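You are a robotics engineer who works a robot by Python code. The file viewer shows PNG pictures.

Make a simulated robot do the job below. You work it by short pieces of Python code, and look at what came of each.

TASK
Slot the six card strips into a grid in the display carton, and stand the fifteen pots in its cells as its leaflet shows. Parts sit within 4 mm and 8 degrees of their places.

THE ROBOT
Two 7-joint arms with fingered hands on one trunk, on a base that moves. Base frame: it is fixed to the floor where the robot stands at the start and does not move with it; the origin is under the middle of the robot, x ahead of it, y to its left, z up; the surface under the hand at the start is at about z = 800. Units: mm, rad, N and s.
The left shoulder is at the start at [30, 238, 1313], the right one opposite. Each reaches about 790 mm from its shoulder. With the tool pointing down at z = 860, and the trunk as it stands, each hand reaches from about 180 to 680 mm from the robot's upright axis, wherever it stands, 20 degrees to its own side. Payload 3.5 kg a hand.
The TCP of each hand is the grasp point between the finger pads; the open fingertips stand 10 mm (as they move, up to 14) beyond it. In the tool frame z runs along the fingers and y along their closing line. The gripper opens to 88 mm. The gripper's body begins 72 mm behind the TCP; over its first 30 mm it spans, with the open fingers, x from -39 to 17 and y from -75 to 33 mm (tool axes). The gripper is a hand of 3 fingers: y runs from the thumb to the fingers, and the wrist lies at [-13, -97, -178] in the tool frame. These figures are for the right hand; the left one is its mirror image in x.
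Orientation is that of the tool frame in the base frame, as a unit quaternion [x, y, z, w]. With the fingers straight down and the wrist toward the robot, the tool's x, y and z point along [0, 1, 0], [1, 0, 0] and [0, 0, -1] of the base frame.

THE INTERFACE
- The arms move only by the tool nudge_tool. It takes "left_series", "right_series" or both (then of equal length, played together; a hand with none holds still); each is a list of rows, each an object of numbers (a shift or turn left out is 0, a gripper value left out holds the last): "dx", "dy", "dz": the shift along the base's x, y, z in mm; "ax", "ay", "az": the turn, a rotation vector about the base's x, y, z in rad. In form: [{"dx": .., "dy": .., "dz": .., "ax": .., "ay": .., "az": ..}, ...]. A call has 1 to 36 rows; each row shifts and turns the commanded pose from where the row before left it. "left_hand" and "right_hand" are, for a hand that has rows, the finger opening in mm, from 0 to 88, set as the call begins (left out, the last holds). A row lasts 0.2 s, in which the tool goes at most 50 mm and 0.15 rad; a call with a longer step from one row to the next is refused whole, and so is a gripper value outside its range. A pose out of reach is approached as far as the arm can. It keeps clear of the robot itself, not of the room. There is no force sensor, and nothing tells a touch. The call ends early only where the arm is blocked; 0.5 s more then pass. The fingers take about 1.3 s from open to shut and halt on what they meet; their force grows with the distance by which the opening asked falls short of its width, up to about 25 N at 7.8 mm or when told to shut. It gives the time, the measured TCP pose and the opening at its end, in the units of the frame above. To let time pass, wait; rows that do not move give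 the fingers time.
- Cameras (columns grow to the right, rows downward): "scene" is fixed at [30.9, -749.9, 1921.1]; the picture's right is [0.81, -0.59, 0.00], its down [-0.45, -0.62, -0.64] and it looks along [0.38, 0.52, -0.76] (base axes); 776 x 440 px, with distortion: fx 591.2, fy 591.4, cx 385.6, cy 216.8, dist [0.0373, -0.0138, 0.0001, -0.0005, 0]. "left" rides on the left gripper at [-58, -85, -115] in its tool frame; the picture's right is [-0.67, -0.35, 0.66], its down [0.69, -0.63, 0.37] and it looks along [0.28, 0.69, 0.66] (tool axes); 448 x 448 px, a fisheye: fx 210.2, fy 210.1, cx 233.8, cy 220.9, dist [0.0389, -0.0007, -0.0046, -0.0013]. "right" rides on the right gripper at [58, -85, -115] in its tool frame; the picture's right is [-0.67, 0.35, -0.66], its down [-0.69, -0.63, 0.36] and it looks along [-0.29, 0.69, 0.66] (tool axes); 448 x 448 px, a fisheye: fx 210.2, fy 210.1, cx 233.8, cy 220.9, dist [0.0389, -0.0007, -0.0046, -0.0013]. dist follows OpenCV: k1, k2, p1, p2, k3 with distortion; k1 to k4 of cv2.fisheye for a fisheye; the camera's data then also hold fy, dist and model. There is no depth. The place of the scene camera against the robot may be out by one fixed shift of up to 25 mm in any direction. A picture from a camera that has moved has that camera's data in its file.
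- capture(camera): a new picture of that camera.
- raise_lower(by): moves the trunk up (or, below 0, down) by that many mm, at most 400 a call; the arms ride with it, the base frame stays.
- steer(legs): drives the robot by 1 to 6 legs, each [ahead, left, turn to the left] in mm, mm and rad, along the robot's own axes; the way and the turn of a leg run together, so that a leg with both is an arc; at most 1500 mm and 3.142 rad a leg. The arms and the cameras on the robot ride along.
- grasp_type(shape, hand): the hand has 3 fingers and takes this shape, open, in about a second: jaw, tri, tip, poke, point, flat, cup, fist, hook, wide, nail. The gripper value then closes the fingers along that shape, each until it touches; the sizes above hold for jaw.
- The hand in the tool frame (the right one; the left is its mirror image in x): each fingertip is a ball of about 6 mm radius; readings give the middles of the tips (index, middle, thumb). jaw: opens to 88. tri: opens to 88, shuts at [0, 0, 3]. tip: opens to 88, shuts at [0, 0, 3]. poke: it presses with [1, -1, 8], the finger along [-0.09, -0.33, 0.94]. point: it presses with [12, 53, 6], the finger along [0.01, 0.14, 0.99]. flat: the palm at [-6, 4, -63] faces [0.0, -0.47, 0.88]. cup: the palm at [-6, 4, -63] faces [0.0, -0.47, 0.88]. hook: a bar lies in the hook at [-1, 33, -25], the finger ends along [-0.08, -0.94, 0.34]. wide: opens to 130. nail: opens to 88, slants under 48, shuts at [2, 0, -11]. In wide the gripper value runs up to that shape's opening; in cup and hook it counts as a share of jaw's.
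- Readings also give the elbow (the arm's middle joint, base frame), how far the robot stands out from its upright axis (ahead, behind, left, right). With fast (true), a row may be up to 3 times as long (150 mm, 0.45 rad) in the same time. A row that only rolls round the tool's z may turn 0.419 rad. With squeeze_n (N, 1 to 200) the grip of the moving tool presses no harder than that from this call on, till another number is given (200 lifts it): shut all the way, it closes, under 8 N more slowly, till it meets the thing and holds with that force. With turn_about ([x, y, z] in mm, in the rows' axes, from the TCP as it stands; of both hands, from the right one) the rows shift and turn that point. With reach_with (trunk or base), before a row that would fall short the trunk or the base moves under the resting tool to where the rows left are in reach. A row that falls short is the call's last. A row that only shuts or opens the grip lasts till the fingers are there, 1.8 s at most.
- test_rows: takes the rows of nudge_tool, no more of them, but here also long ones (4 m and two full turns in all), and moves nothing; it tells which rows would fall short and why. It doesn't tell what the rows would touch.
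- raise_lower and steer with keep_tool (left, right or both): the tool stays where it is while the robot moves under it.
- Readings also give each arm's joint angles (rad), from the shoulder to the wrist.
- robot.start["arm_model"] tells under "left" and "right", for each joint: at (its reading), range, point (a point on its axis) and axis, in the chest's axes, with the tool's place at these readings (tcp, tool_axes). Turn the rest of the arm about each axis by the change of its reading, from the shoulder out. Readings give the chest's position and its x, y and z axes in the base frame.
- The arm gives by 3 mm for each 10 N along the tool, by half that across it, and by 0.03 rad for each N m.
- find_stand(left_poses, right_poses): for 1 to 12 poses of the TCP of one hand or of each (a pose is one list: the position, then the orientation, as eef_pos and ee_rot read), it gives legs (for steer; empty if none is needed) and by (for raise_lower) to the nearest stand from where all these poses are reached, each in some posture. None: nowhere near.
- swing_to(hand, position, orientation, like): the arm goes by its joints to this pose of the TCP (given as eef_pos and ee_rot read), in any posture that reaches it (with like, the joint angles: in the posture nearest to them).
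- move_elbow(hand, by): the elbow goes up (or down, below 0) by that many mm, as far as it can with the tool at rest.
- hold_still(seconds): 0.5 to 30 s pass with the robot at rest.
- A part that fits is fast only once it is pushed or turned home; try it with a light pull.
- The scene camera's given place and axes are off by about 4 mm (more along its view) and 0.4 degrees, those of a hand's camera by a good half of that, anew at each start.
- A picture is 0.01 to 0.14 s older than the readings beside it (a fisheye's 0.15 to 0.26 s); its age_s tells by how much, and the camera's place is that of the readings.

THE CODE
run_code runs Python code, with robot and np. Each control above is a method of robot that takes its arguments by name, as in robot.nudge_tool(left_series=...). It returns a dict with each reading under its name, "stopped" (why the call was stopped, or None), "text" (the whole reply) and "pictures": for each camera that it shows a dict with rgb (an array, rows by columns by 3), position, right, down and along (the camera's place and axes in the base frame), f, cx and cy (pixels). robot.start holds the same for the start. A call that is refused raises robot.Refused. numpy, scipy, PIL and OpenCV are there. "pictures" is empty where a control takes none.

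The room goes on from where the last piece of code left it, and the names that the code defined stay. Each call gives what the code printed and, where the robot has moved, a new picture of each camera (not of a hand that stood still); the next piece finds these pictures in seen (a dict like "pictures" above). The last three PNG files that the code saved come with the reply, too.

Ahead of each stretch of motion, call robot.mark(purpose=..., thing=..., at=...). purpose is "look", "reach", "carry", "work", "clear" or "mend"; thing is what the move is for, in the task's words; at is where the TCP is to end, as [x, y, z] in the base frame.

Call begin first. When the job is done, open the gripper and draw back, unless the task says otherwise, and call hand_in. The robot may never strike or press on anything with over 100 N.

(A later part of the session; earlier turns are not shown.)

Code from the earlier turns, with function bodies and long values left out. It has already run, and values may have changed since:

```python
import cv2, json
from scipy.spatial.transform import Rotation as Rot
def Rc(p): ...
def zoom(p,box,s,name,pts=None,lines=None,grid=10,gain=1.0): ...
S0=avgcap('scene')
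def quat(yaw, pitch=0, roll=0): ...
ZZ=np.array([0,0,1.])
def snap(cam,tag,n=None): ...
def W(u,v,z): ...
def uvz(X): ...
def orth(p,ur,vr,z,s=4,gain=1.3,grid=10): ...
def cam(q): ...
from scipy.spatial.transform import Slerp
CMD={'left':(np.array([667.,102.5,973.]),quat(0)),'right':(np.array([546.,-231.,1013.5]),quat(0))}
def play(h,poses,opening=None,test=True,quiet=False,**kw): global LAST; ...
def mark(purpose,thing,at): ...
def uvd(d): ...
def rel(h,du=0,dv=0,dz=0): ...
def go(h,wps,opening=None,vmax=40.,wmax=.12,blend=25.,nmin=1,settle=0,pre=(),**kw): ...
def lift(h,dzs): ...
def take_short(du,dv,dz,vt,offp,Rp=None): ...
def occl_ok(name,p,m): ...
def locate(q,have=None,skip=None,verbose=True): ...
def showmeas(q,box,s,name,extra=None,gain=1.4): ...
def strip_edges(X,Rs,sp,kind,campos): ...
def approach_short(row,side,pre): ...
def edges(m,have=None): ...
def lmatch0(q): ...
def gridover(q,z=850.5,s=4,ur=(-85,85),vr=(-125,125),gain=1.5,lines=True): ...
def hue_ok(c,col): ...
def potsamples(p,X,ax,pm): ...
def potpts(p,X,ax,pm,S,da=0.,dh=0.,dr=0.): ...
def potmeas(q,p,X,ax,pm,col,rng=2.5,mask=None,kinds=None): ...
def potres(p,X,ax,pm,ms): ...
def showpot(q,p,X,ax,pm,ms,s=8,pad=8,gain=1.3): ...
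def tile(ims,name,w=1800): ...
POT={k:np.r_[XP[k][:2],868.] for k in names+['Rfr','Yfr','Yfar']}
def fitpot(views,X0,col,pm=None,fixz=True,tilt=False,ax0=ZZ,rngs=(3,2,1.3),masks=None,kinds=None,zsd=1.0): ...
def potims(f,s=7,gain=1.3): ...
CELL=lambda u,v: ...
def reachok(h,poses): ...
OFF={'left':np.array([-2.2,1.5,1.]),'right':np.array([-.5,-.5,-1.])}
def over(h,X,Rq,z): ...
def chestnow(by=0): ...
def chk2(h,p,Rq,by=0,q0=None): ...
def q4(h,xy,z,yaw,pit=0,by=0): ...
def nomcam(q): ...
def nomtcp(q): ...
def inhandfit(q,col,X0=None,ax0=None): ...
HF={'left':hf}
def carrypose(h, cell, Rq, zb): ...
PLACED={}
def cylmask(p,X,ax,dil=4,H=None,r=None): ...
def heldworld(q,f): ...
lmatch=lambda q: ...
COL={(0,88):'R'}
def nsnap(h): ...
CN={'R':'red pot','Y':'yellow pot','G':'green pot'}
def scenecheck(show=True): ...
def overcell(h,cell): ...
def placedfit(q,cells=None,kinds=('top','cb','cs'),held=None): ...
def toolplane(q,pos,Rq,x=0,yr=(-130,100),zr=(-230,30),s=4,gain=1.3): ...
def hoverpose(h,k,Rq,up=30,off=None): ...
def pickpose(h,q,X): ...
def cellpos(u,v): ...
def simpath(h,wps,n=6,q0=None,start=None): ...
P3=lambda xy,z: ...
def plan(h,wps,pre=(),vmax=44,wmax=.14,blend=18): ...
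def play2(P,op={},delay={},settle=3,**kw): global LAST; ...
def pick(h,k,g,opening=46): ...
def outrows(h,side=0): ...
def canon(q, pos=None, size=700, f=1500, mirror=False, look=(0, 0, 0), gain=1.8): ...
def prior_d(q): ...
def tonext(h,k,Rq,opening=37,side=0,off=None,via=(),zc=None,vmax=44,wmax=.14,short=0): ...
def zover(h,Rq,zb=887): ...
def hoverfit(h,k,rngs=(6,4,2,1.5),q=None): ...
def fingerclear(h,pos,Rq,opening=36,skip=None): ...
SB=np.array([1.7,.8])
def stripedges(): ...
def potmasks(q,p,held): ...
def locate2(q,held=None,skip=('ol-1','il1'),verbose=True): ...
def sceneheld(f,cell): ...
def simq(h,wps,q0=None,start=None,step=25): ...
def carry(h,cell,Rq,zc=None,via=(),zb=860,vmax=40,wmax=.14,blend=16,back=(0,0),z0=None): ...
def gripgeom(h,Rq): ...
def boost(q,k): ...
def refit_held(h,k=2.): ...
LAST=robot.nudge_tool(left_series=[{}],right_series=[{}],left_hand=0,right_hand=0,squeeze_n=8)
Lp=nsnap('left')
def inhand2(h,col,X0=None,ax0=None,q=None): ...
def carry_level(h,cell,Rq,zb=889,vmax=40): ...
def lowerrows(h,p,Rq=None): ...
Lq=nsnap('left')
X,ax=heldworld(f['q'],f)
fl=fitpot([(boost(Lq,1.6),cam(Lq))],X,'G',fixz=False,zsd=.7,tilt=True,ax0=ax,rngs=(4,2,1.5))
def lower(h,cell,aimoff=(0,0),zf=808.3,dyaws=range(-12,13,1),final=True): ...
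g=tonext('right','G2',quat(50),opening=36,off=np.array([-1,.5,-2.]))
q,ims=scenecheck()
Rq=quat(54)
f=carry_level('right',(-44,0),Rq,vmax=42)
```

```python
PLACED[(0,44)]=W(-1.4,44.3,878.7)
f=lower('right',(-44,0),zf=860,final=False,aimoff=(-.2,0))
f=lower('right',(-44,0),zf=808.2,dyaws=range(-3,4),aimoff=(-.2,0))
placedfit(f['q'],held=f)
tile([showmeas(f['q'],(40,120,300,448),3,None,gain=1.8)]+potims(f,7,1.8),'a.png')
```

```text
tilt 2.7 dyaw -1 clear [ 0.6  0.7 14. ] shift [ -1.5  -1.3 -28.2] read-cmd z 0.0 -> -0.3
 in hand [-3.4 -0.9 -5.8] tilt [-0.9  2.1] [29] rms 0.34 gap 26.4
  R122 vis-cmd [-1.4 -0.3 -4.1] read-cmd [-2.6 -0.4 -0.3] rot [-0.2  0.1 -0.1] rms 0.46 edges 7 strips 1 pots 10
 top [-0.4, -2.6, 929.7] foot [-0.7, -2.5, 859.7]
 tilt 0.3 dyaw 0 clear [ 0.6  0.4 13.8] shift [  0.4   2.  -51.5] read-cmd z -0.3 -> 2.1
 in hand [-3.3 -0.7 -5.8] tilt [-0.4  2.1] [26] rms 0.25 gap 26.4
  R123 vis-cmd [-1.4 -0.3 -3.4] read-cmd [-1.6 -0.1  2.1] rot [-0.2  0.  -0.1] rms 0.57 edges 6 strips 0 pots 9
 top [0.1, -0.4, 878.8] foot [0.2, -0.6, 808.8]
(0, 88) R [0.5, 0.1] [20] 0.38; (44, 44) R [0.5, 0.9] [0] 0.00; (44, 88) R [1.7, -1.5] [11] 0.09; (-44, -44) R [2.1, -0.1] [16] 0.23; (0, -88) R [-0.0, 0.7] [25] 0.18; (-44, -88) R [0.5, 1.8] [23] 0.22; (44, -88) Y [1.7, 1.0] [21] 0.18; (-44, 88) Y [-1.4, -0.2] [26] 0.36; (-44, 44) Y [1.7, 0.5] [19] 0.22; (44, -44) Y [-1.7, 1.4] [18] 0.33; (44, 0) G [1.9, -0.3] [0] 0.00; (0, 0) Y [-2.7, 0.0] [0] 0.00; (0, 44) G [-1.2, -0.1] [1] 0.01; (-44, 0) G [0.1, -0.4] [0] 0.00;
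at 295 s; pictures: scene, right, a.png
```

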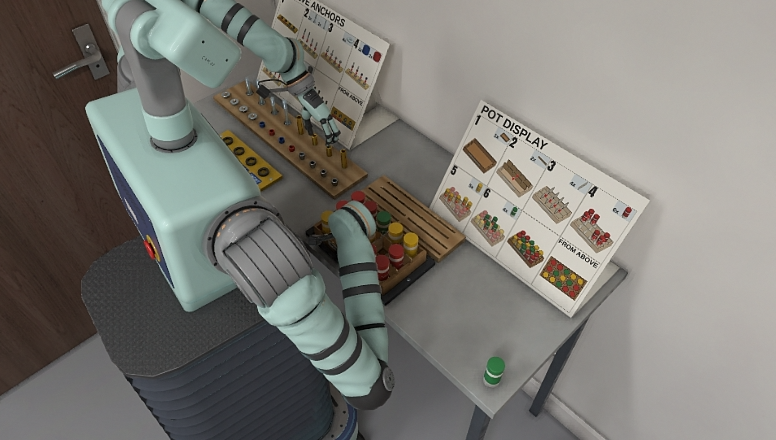

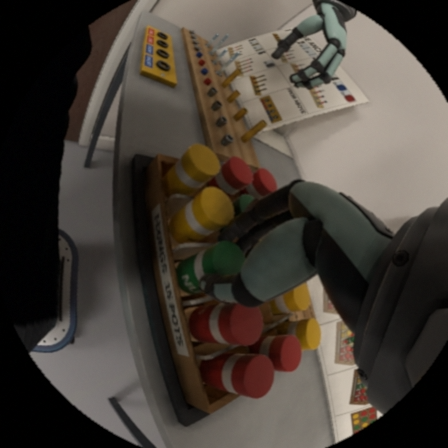

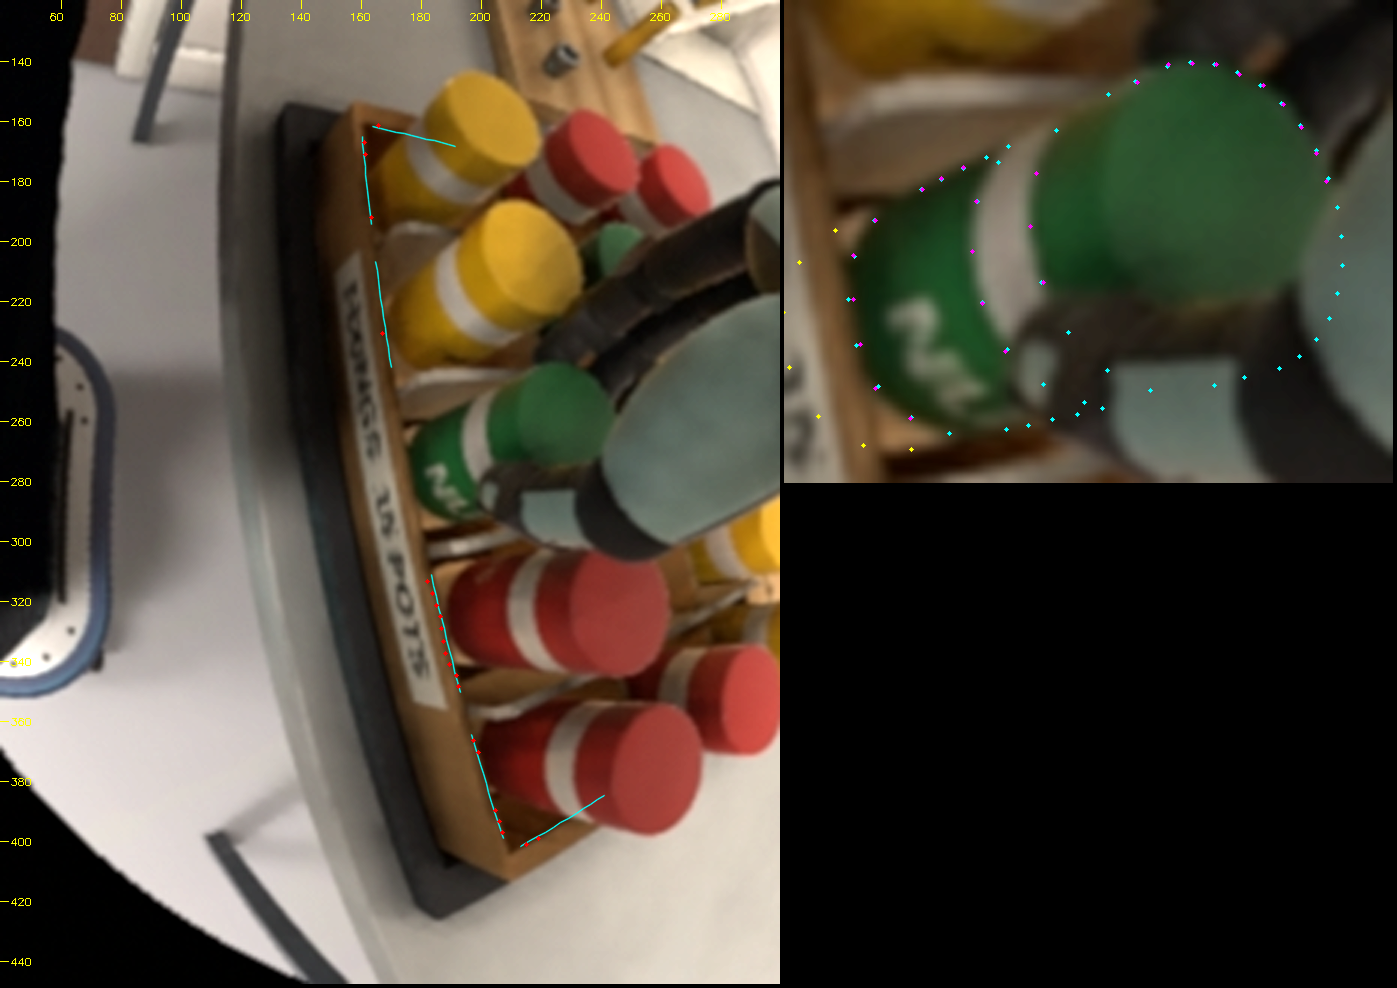

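```python
POT['G3'][1]+=2.5
g=tonext('right','G3',quat(50),opening=36,off=np.array([-1.8,-1.,-2.]))
q,ims=scenecheck()
f0=pick('right','G3',g,opening=45)
OFF['right']=np.array([-1.6,.3,-3.]); Rq=quat(54)
f=carry_level('right',(0,-44),Rq,vmax=42)
tile([showmeas(f['q'],(40,120,300,448),3,None,gain=1.6)]+potims(f,7,1.6)+ims[-1:],'a.png')
```

```text
right cmd [ 507.4 -448.   899. ] read-cmd [-3.   0.7 -1.3] rot [-0.23 -0.28  0.01] gap 35.5 tips [[5.2, 23.8, 5.2], [-9.7, 23.2, 3.2], [0.1, -24.7, 2.4]] q [-0.195, 1.134, 0.168, 1.763, 2.028, -1.328, -0.578] elbow [160.8, -518.8, 1097.6] chest [146.5, -1.0, 1219.2] t 299.8  
G3 hand [ 508.4 -448.6  870.9] d [ 1.   1.9 -0.1] [37] rms 0.18
(0, 88) R [2.  1.4] [26] 0.34; (44, 44) R [2.2 1. ] [24] 0.29; (44, 88) R [ 3.4 -0.4] [24] 0.19; (-44, -44) R [3.1 0.4] [27] 0.26; (0, -88) R [1.2 0.6] [26] 0.17; (-44, -88) R [1.7 1.6] [25] 0.21; (44, -88) Y [3.7 1. ] [26] 0.19; (-44, 88) Y [0.2 1.2] [27] 0.23; (-44, 44) Y [2.9 1.5] [26] 0.24; (44, -44) Y [-0.1  1.5] [27] 0.25; (44, 0) G [3.8 0.4] [28] 0.26; (0, 0) Y [-1.5  0.6] [27] 0.28; (0, 44) G [0.2 1.1] [27] 0.29; (-44, 0) G [0.7 0.3] [24] 0.26; 
 in hand [-3.5 -1.  -4. ] tilt [-1.   0.7] [30] rms 0.20 gap 26.7
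right cmd [505.9 -81.  958. ] read-cmd [ 0.4 -0.3 -1.9] rot [-0.07 -0.22 -0.36] gap 26.7 tips [[4.9, 17.1, 2.6], [-8.5, 19.2, 2.7], [-0.4, -20.9, 1.9]] q [0.597, 0.78, -0.698, 2.346, 1.311, -1.62, 0.82] elbow [356.7, -420.8, 1039.8] chest [147.7, -0.1, 1220.0] t 306.3  
 in hand [-4.4 -0.9 -3.4] tilt [-2.4  0.8] [30] rms 0.29 gap 26.7
  R126 vis-cmd [-0.9 -1.  -4.1] read-cmd [ 0.3 -0.4 -1.9] rot [-0.2 -0.3 -0.1] rms 0.35 edges 9 strips 1 pots 13
 top [2.7, -2.3, 957.4] foot [0.3, -1.2, 887.4]
at 306 s; pictures: scene, right, a.png
```

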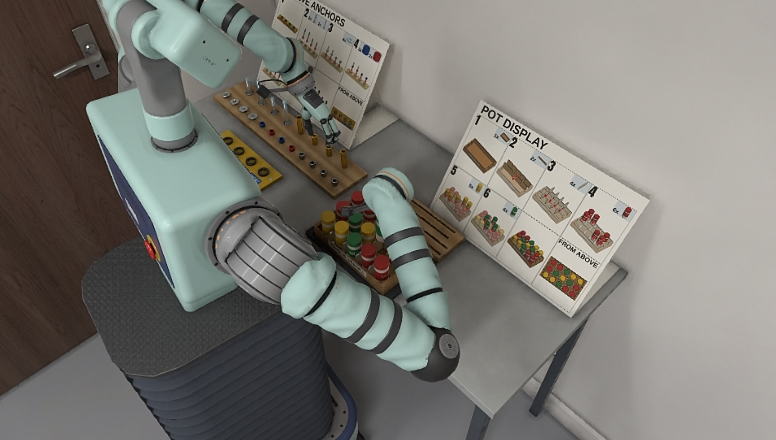

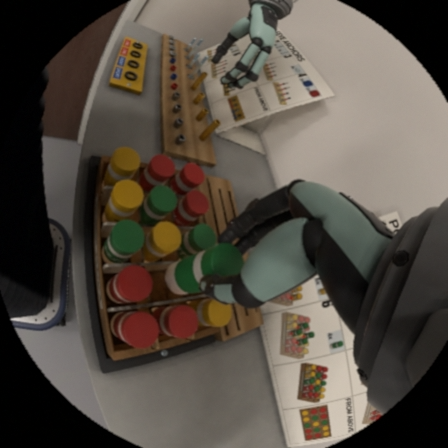

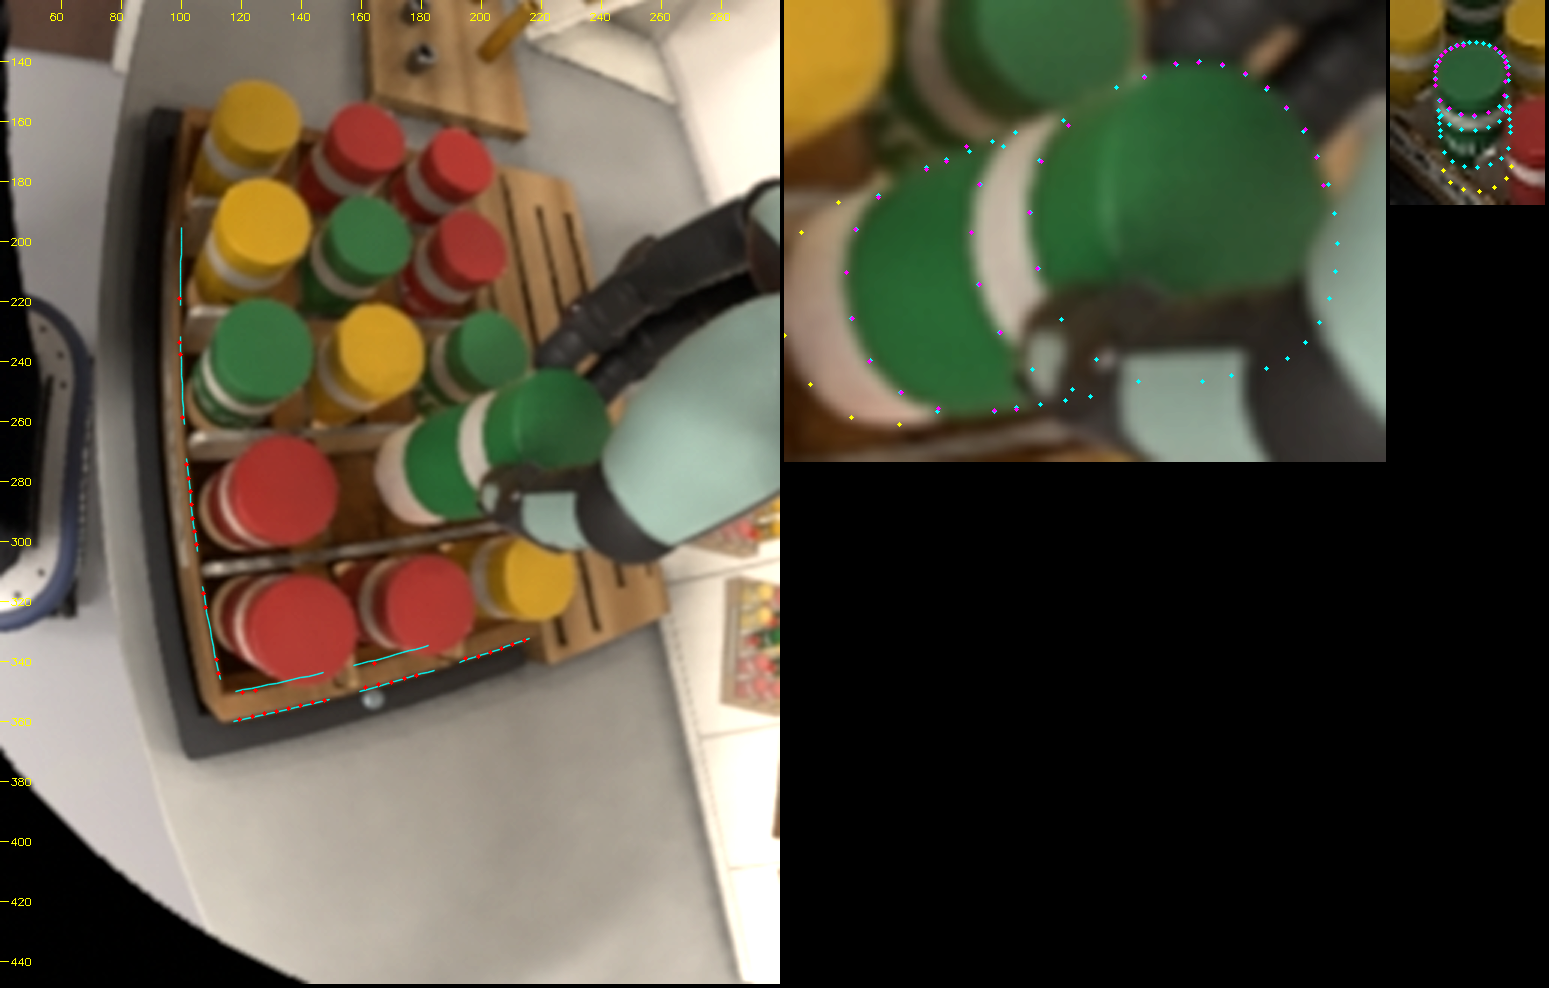

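```python
PLACED[(-44,0)]=W(-44.7,-.4,878.7); PLACED[(0,0)]=W(-2.8,-.2,878.7)
_fc=fingerclear
fingerclear=lambda *a,**k:_fc(*a,**k)-np.array([1.,0,0])
f=lower('right',(0,-44),zf=860,final=False,aimoff=(0,0))
f=lower('right',(0,-44),zf=808.2,dyaws=range(-3,4),aimoff=(0,0))
fingerclear=_fc
placedfit(f['q'],held=f)
tile([showmeas(f['q'],(40,90,300,420),3,None,gain=1.8)]+potims(f,7,1.8),'a.png')
```

```text
tilt 2.2 dyaw -2 clear [1.1 1.2 2.7] shift [ -1.3   1.6 -27.4] read-cmd z -1.9 -> -0.2
 in hand [-4.4 -1.  -3.2] tilt [-1.2  0.5] [30] rms 0.27 gap 25.9
  R127 vis-cmd [-1.6 -1.2 -3.3] read-cmd [-1.8  0.1 -0.2] rot [-0.4 -0.   0.2] rms 0.51 edges 9 strips 1 pots 13
 top [-0.5, -0.3, 930.6] foot [0.2, -1.2, 860.6]
 tilt 0.9 dyaw -2 clear [1.  1.3 1.2] shift [  0.1   0.9 -52.4] read-cmd z -0.2 -> 0.6
 in hand [-4.5 -1.  -2.8] tilt [-2.3 -1.2] [12] rms 0.15 gap 25.4
  R128 vis-cmd [-1.  -1.4 -2.4] read-cmd [-1.9 -0.3  0.6] rot [ 0.1 -0.3  0.1] rms 0.60 edges 8 strips 1 pots 12
 top [0.3, 0.3, 878.7] foot [1.9, 2.3, 808.7]
(0, 88) R [0.6, 0.1] [26] 0.42; (44, 44) R [0.8, 0.4] [25] 0.33; (44, 88) R [2.1, -1.3] [25] 0.38; (-44, -44) R [2.4, -1.1] [16] 0.19; (0, -88) R [0.5, -0.2] [18] 0.20; (-44, -88) R [0.9, 0.5] [24] 0.22; (44, -88) Y [3.4, 0.2] [14] 0.20; (-44, 88) Y [-0.8, -1.1] [23] 0.27; (-44, 44) Y [1.7, -0.0] [23] 0.27; (44, -44) Y [-1.9, 0.6] [0] 0.00; (44, 0) G [1.9, -0.3] [0] 0.00; (0, 0) Y [-2.1, -0.4] [18] 0.35; (0, 44) G [-1.5, -0.4] [25] 0.30; (-44, 0) G [-0.1, -1.1] [24] 0.28; (0, -44) G [0.3, 0.3] [0] 0.00;
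at 309 s; pictures: scene, right, a.png
```

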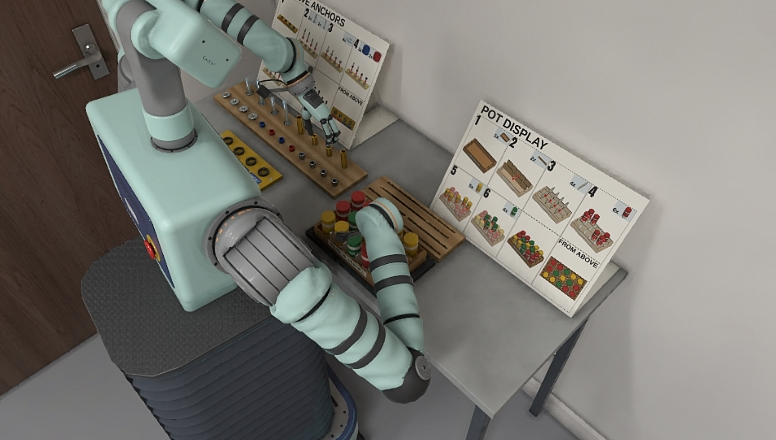

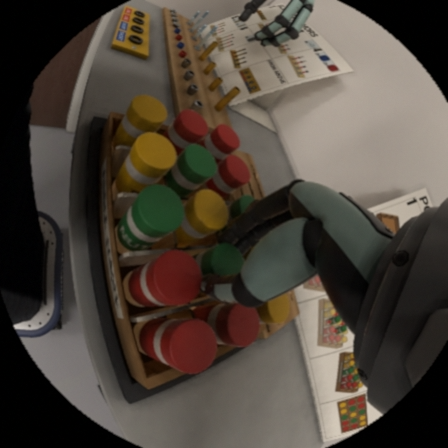

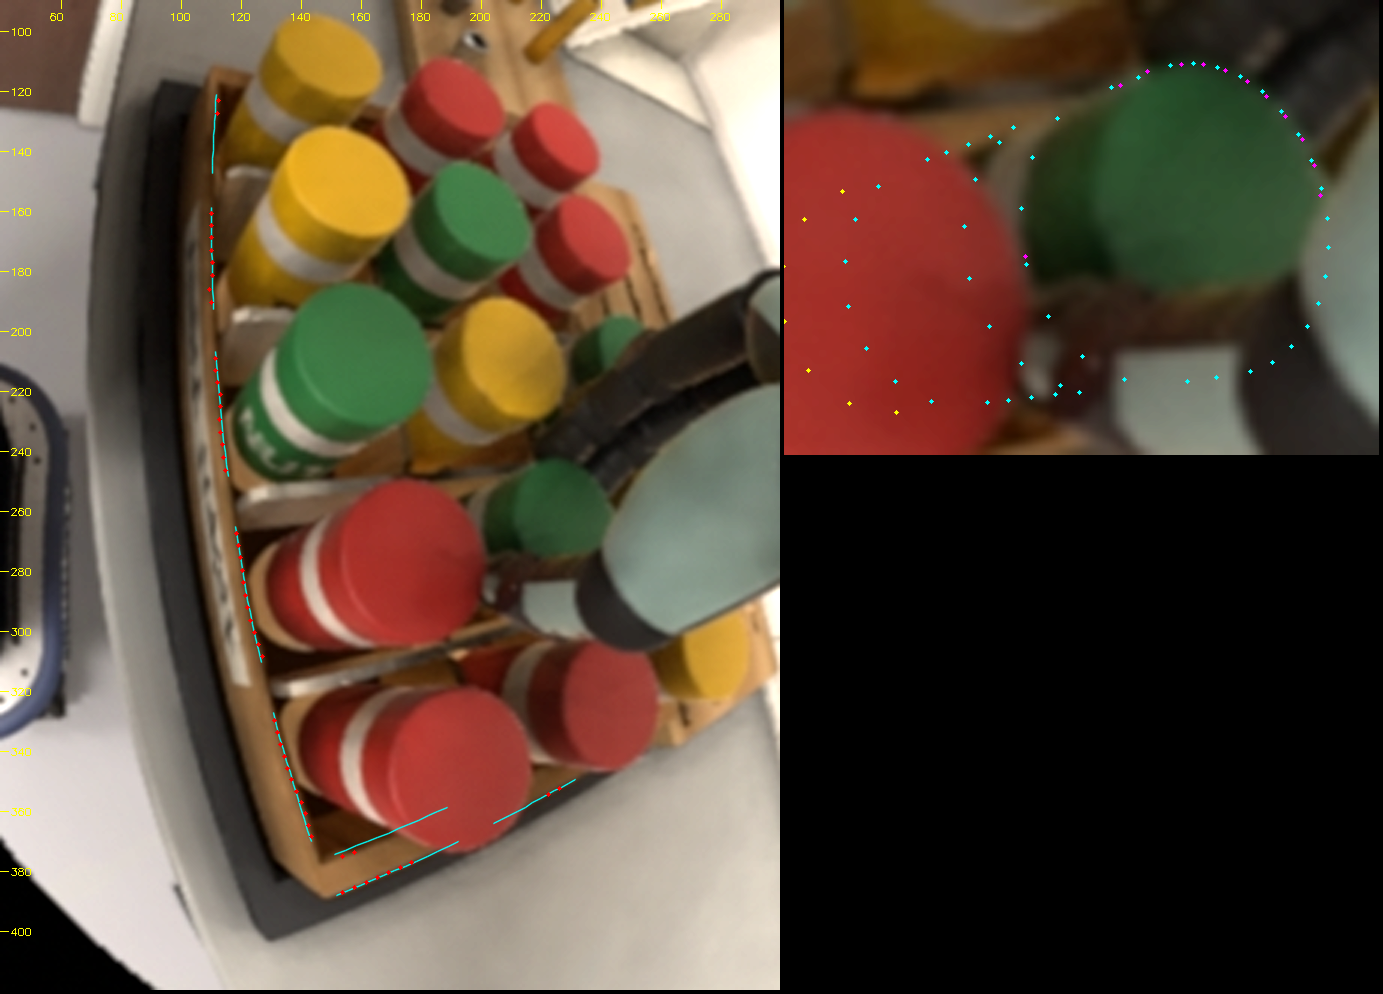

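```python
pk=np.array([590,-235,950.]); Rk=quat(50)
mark('clear','green pot',pk)
ps=plan('right',[(rel('right',dv=-6,du=3,dz=48),CMD['right'][1]),(pk,Rk)],pre=outrows('right',0))
play('right',ps+[ps[-1]]*3,36)
q,ims=scenecheck()
Rf=nsnap('right'); locate2(Rf); oR=placedfit(Rf)
Lf=nsnap('left'); locate2(Lf); oL=placedfit(Lf)
top=orth(dict(cam(q),f32=q['f32']),(-90,90),(-135,135),878.7,s=4,gain=1.5).copy()
for c in PLACED: cv2.circle(top,(int((135-c[1]-SB[1])*4),int((90-c[0]-SB[0])*4)),int(16.3*4),(0,255,255),1,cv2.LINE_AA)
tile([top,zoom(q,(535,245,595,315),10,None,grid=0)],'a.png')
zoom(Rf,(20,20,240,240),5,'b.png',gain=1.5)
```

```text
right cmd [ 590. -235.  950.] read-cmd [-3.7  1.3  1.5] rot [-0.36  0.01 -0.13] gap 35.8 tips [[5.5, 23.9, 3.4], [-10.8, 24.2, 2.8], [0.5, -24.7, 2.1]] q [0.454, 1.073, -0.417, 2.037, 1.609, -1.318, 0.239] elbow [305.9, -487.4, 1090.4] chest [147.6, -0.6, 1220.2] t 313.5  
(0, 88) R [1.8 1.4] [26] 0.39; (44, 44) R [2.2 1. ] [24] 0.29; (44, 88) R [ 3.3 -0.3] [24] 0.20; (-44, -44) R [3.2 0.4] [27] 0.25; (0, -88) R [1.4 0.7] [27] 0.24; (-44, -88) R [1.8 1.5] [26] 0.25; (44, -88) Y [3.6 1.1] [26] 0.18; (-44, 88) Y [0.2 1.4] [28] 0.32; (-44, 44) Y [2.8 1.6] [26] 0.21; (44, -44) Y [-0.3  1.4] [25] 0.27; (44, 0) G [3.8 0.4] [28] 0.29; (0, 0) Y [-1.5  0.6] [26] 0.34; (0, 44) G [0.  1.1] [28] 0.33; (-44, 0) G [0.6 0.4] [23] 0.27; (0, -44) G [1.3 0.6] [28] 0.26; 
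  R129 vis-cmd [-3.1  0.  -1.5] read-cmd [-3.5  1.8  1.5] rot [-0.2 -0.   0.1] rms 0.35 edges 8 strips 0 pots 15
(0, 88) R [1.0, -0.0] [23] 0.29; (44, 44) R [0.9, 0.8] [16] 0.21; (44, 88) R [1.9, -1.5] [23] 0.27; (-44, -44) R [1.8, -0.3] [25] 0.21; (0, -88) R [-0.3, 0.7] [28] 0.24; (-44, -88) R [0.1, 1.2] [25] 0.20; (44, -88) Y [1.9, 0.8] [25] 0.22; (-44, 88) Y [-1.0, -0.9] [23] 0.36; (-44, 44) Y [1.6, 0.6] [18] 0.24; (44, -44) Y [-1.7, 1.5] [27] 0.22; (44, 0) G [1.7, 0.3] [24] 0.22; (0, 0) Y [-2.5, 0.2] [25] 0.18; (0, 44) G [-1.3, 0.5] [24] 0.33; (-44, 0) G [-0.4, -0.6] [25] 0.34; (0, -44) G [0.3, 0.8] [25] 0.26; 
  L130 vis-cmd [-2.3  2.3  3.1] read-cmd [-2.5  2.1  4.4] rot [0.2 0.1 0.1] rms 0.26 edges 3 strips 0 pots 12
(0, 88) R [1.0, 0.8] [28] 0.24; (44, 44) R [0.8, 0.5] [22] 0.28; (44, 88) R [2.2, -0.5] [21] 0.21; (-44, -44) R [1.7, -0.3] [14] 0.29; (0, -88) R [0.0, 2.1] [22] 0.36; (-44, -88) R [0.5, 3.3] [21] 0.33; (44, -88) Y [1.8, 1.7] [22] 0.29; (-44, 88) Y [-1.2, 0.6] [26] 0.19; (-44, 44) Y [1.3, 0.2] [23] 0.23; (44, -44) Y [-2.6, 1.5] [14] 0.30; (44, 0) G [1.6, 0.1] [23] 0.26; (0, 0) Y [-2.4, -0.6] [23] 0.22; (0, 44) G [-1.9, 0.0] [22] 0.37; (-44, 0) G [-0.4, -1.4] [23] 0.46; (0, -44) G [0.2, -1.0] [23] 0.58;
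at 313 s; pictures: scene, right, a.png, b.png
```

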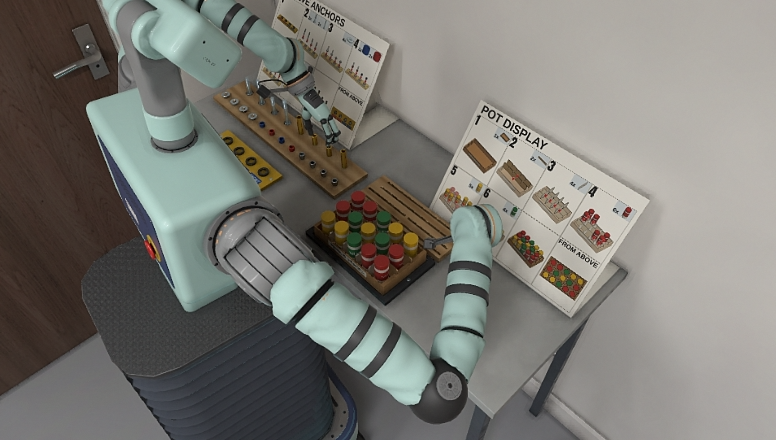

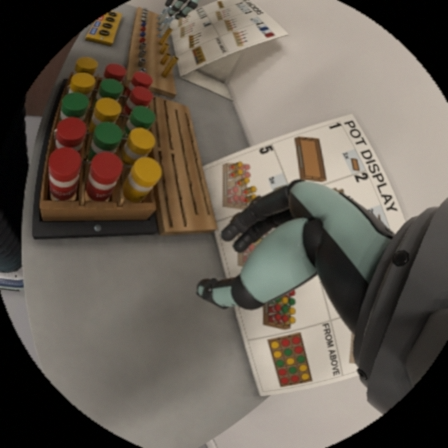

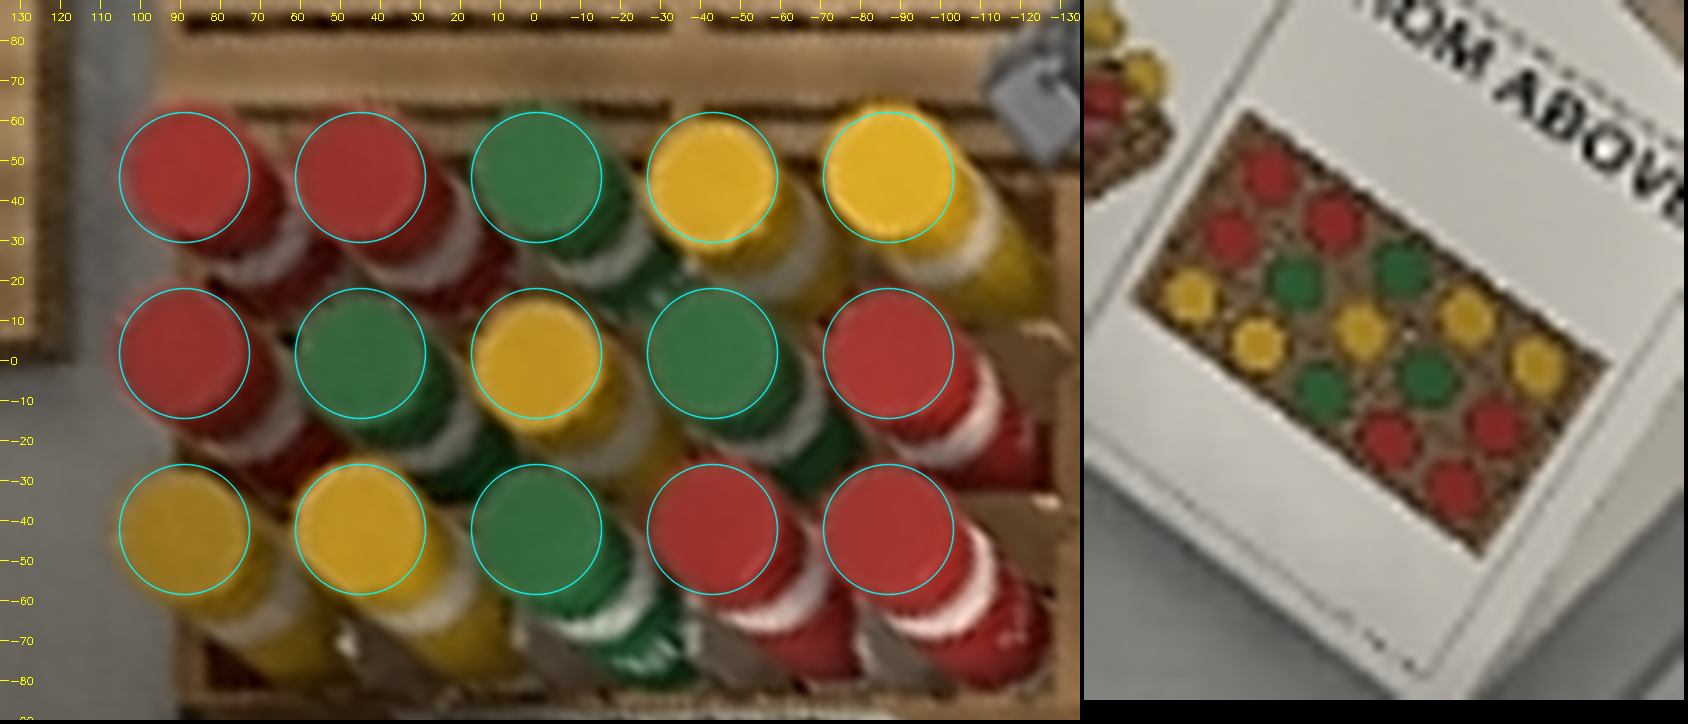

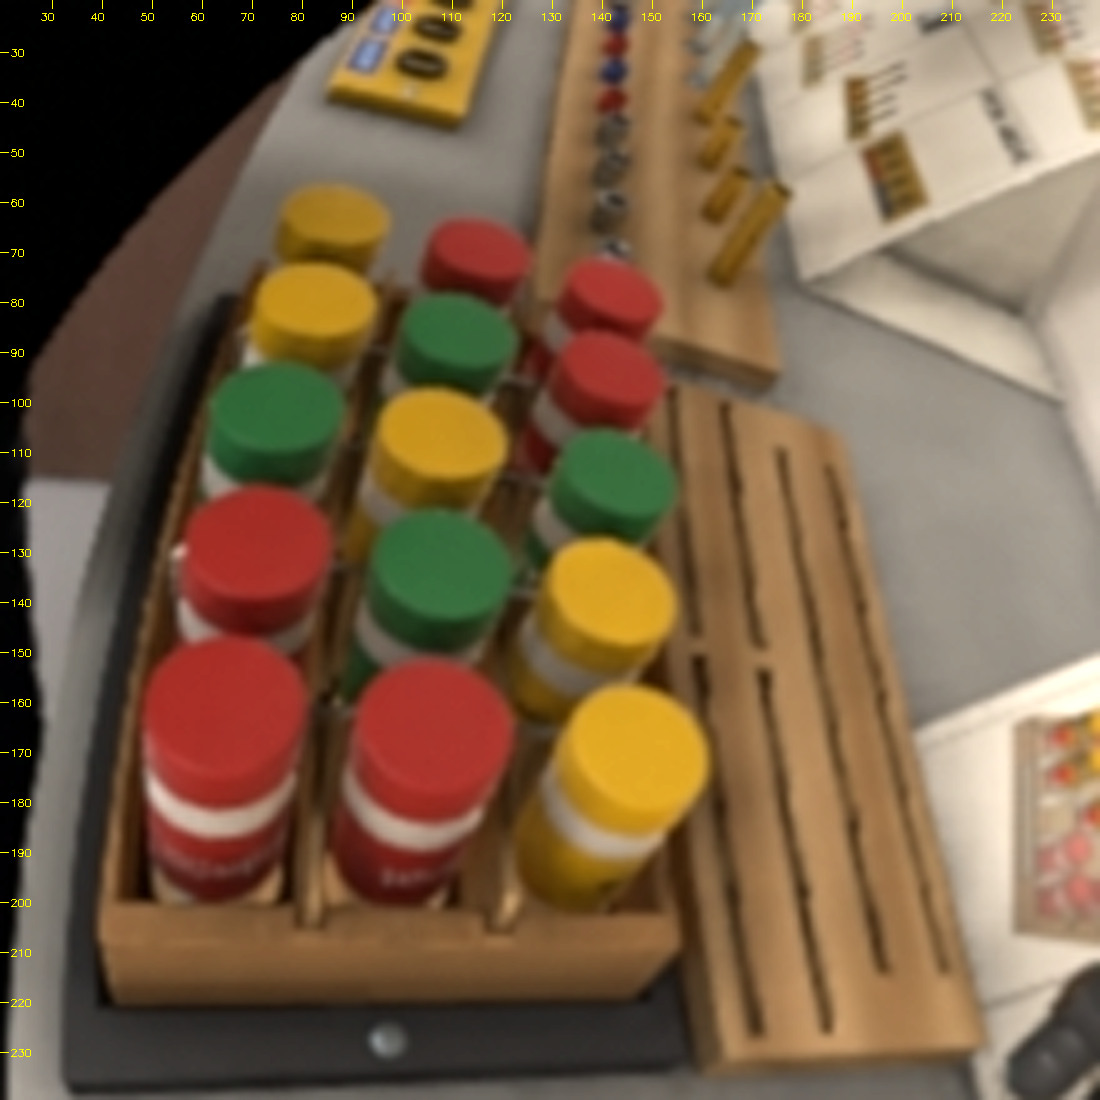

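```python
Sf=snap('scene','Sf',6)
tile([zoom(S0,(190,0,660,330),2,None,grid=0,gain=1.1),zoom(Sf,(190,0,660,330),2,None,grid=0,gain=1.3)],'a.png',w=1950)
print(LAST['left_finger_gap'],LAST['right_finger_gap'],LAST['left_eef_pos'],LAST['right_eef_pos'])
```

```text
41.9 35.8 [522.2, 191.7, 969.4] [586.3, -233.7, 951.5]
at 313 s; pictures: a.png
```

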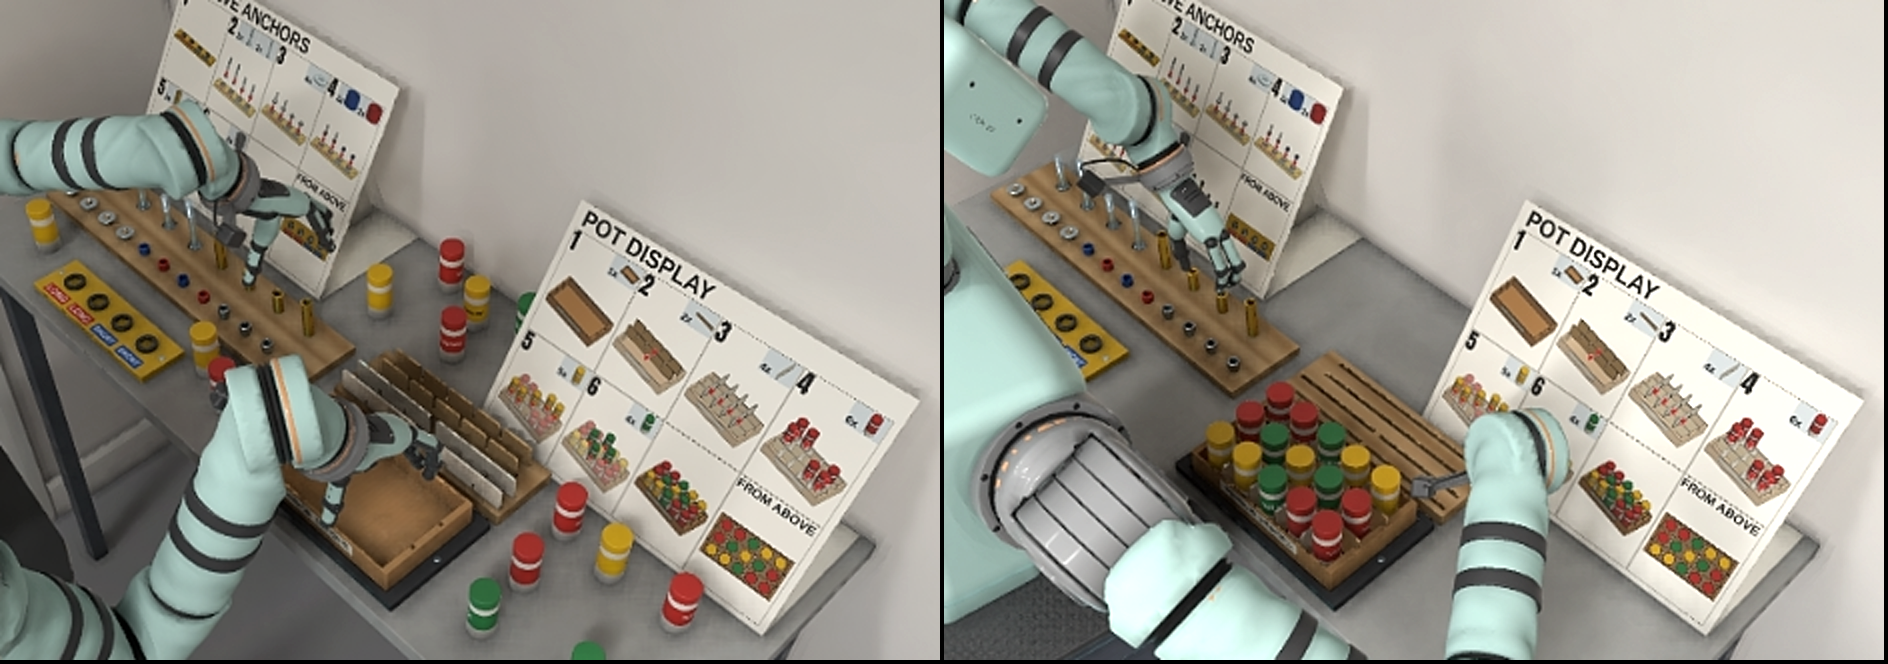

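Request:
hand_in()

```text
Handed in.
```

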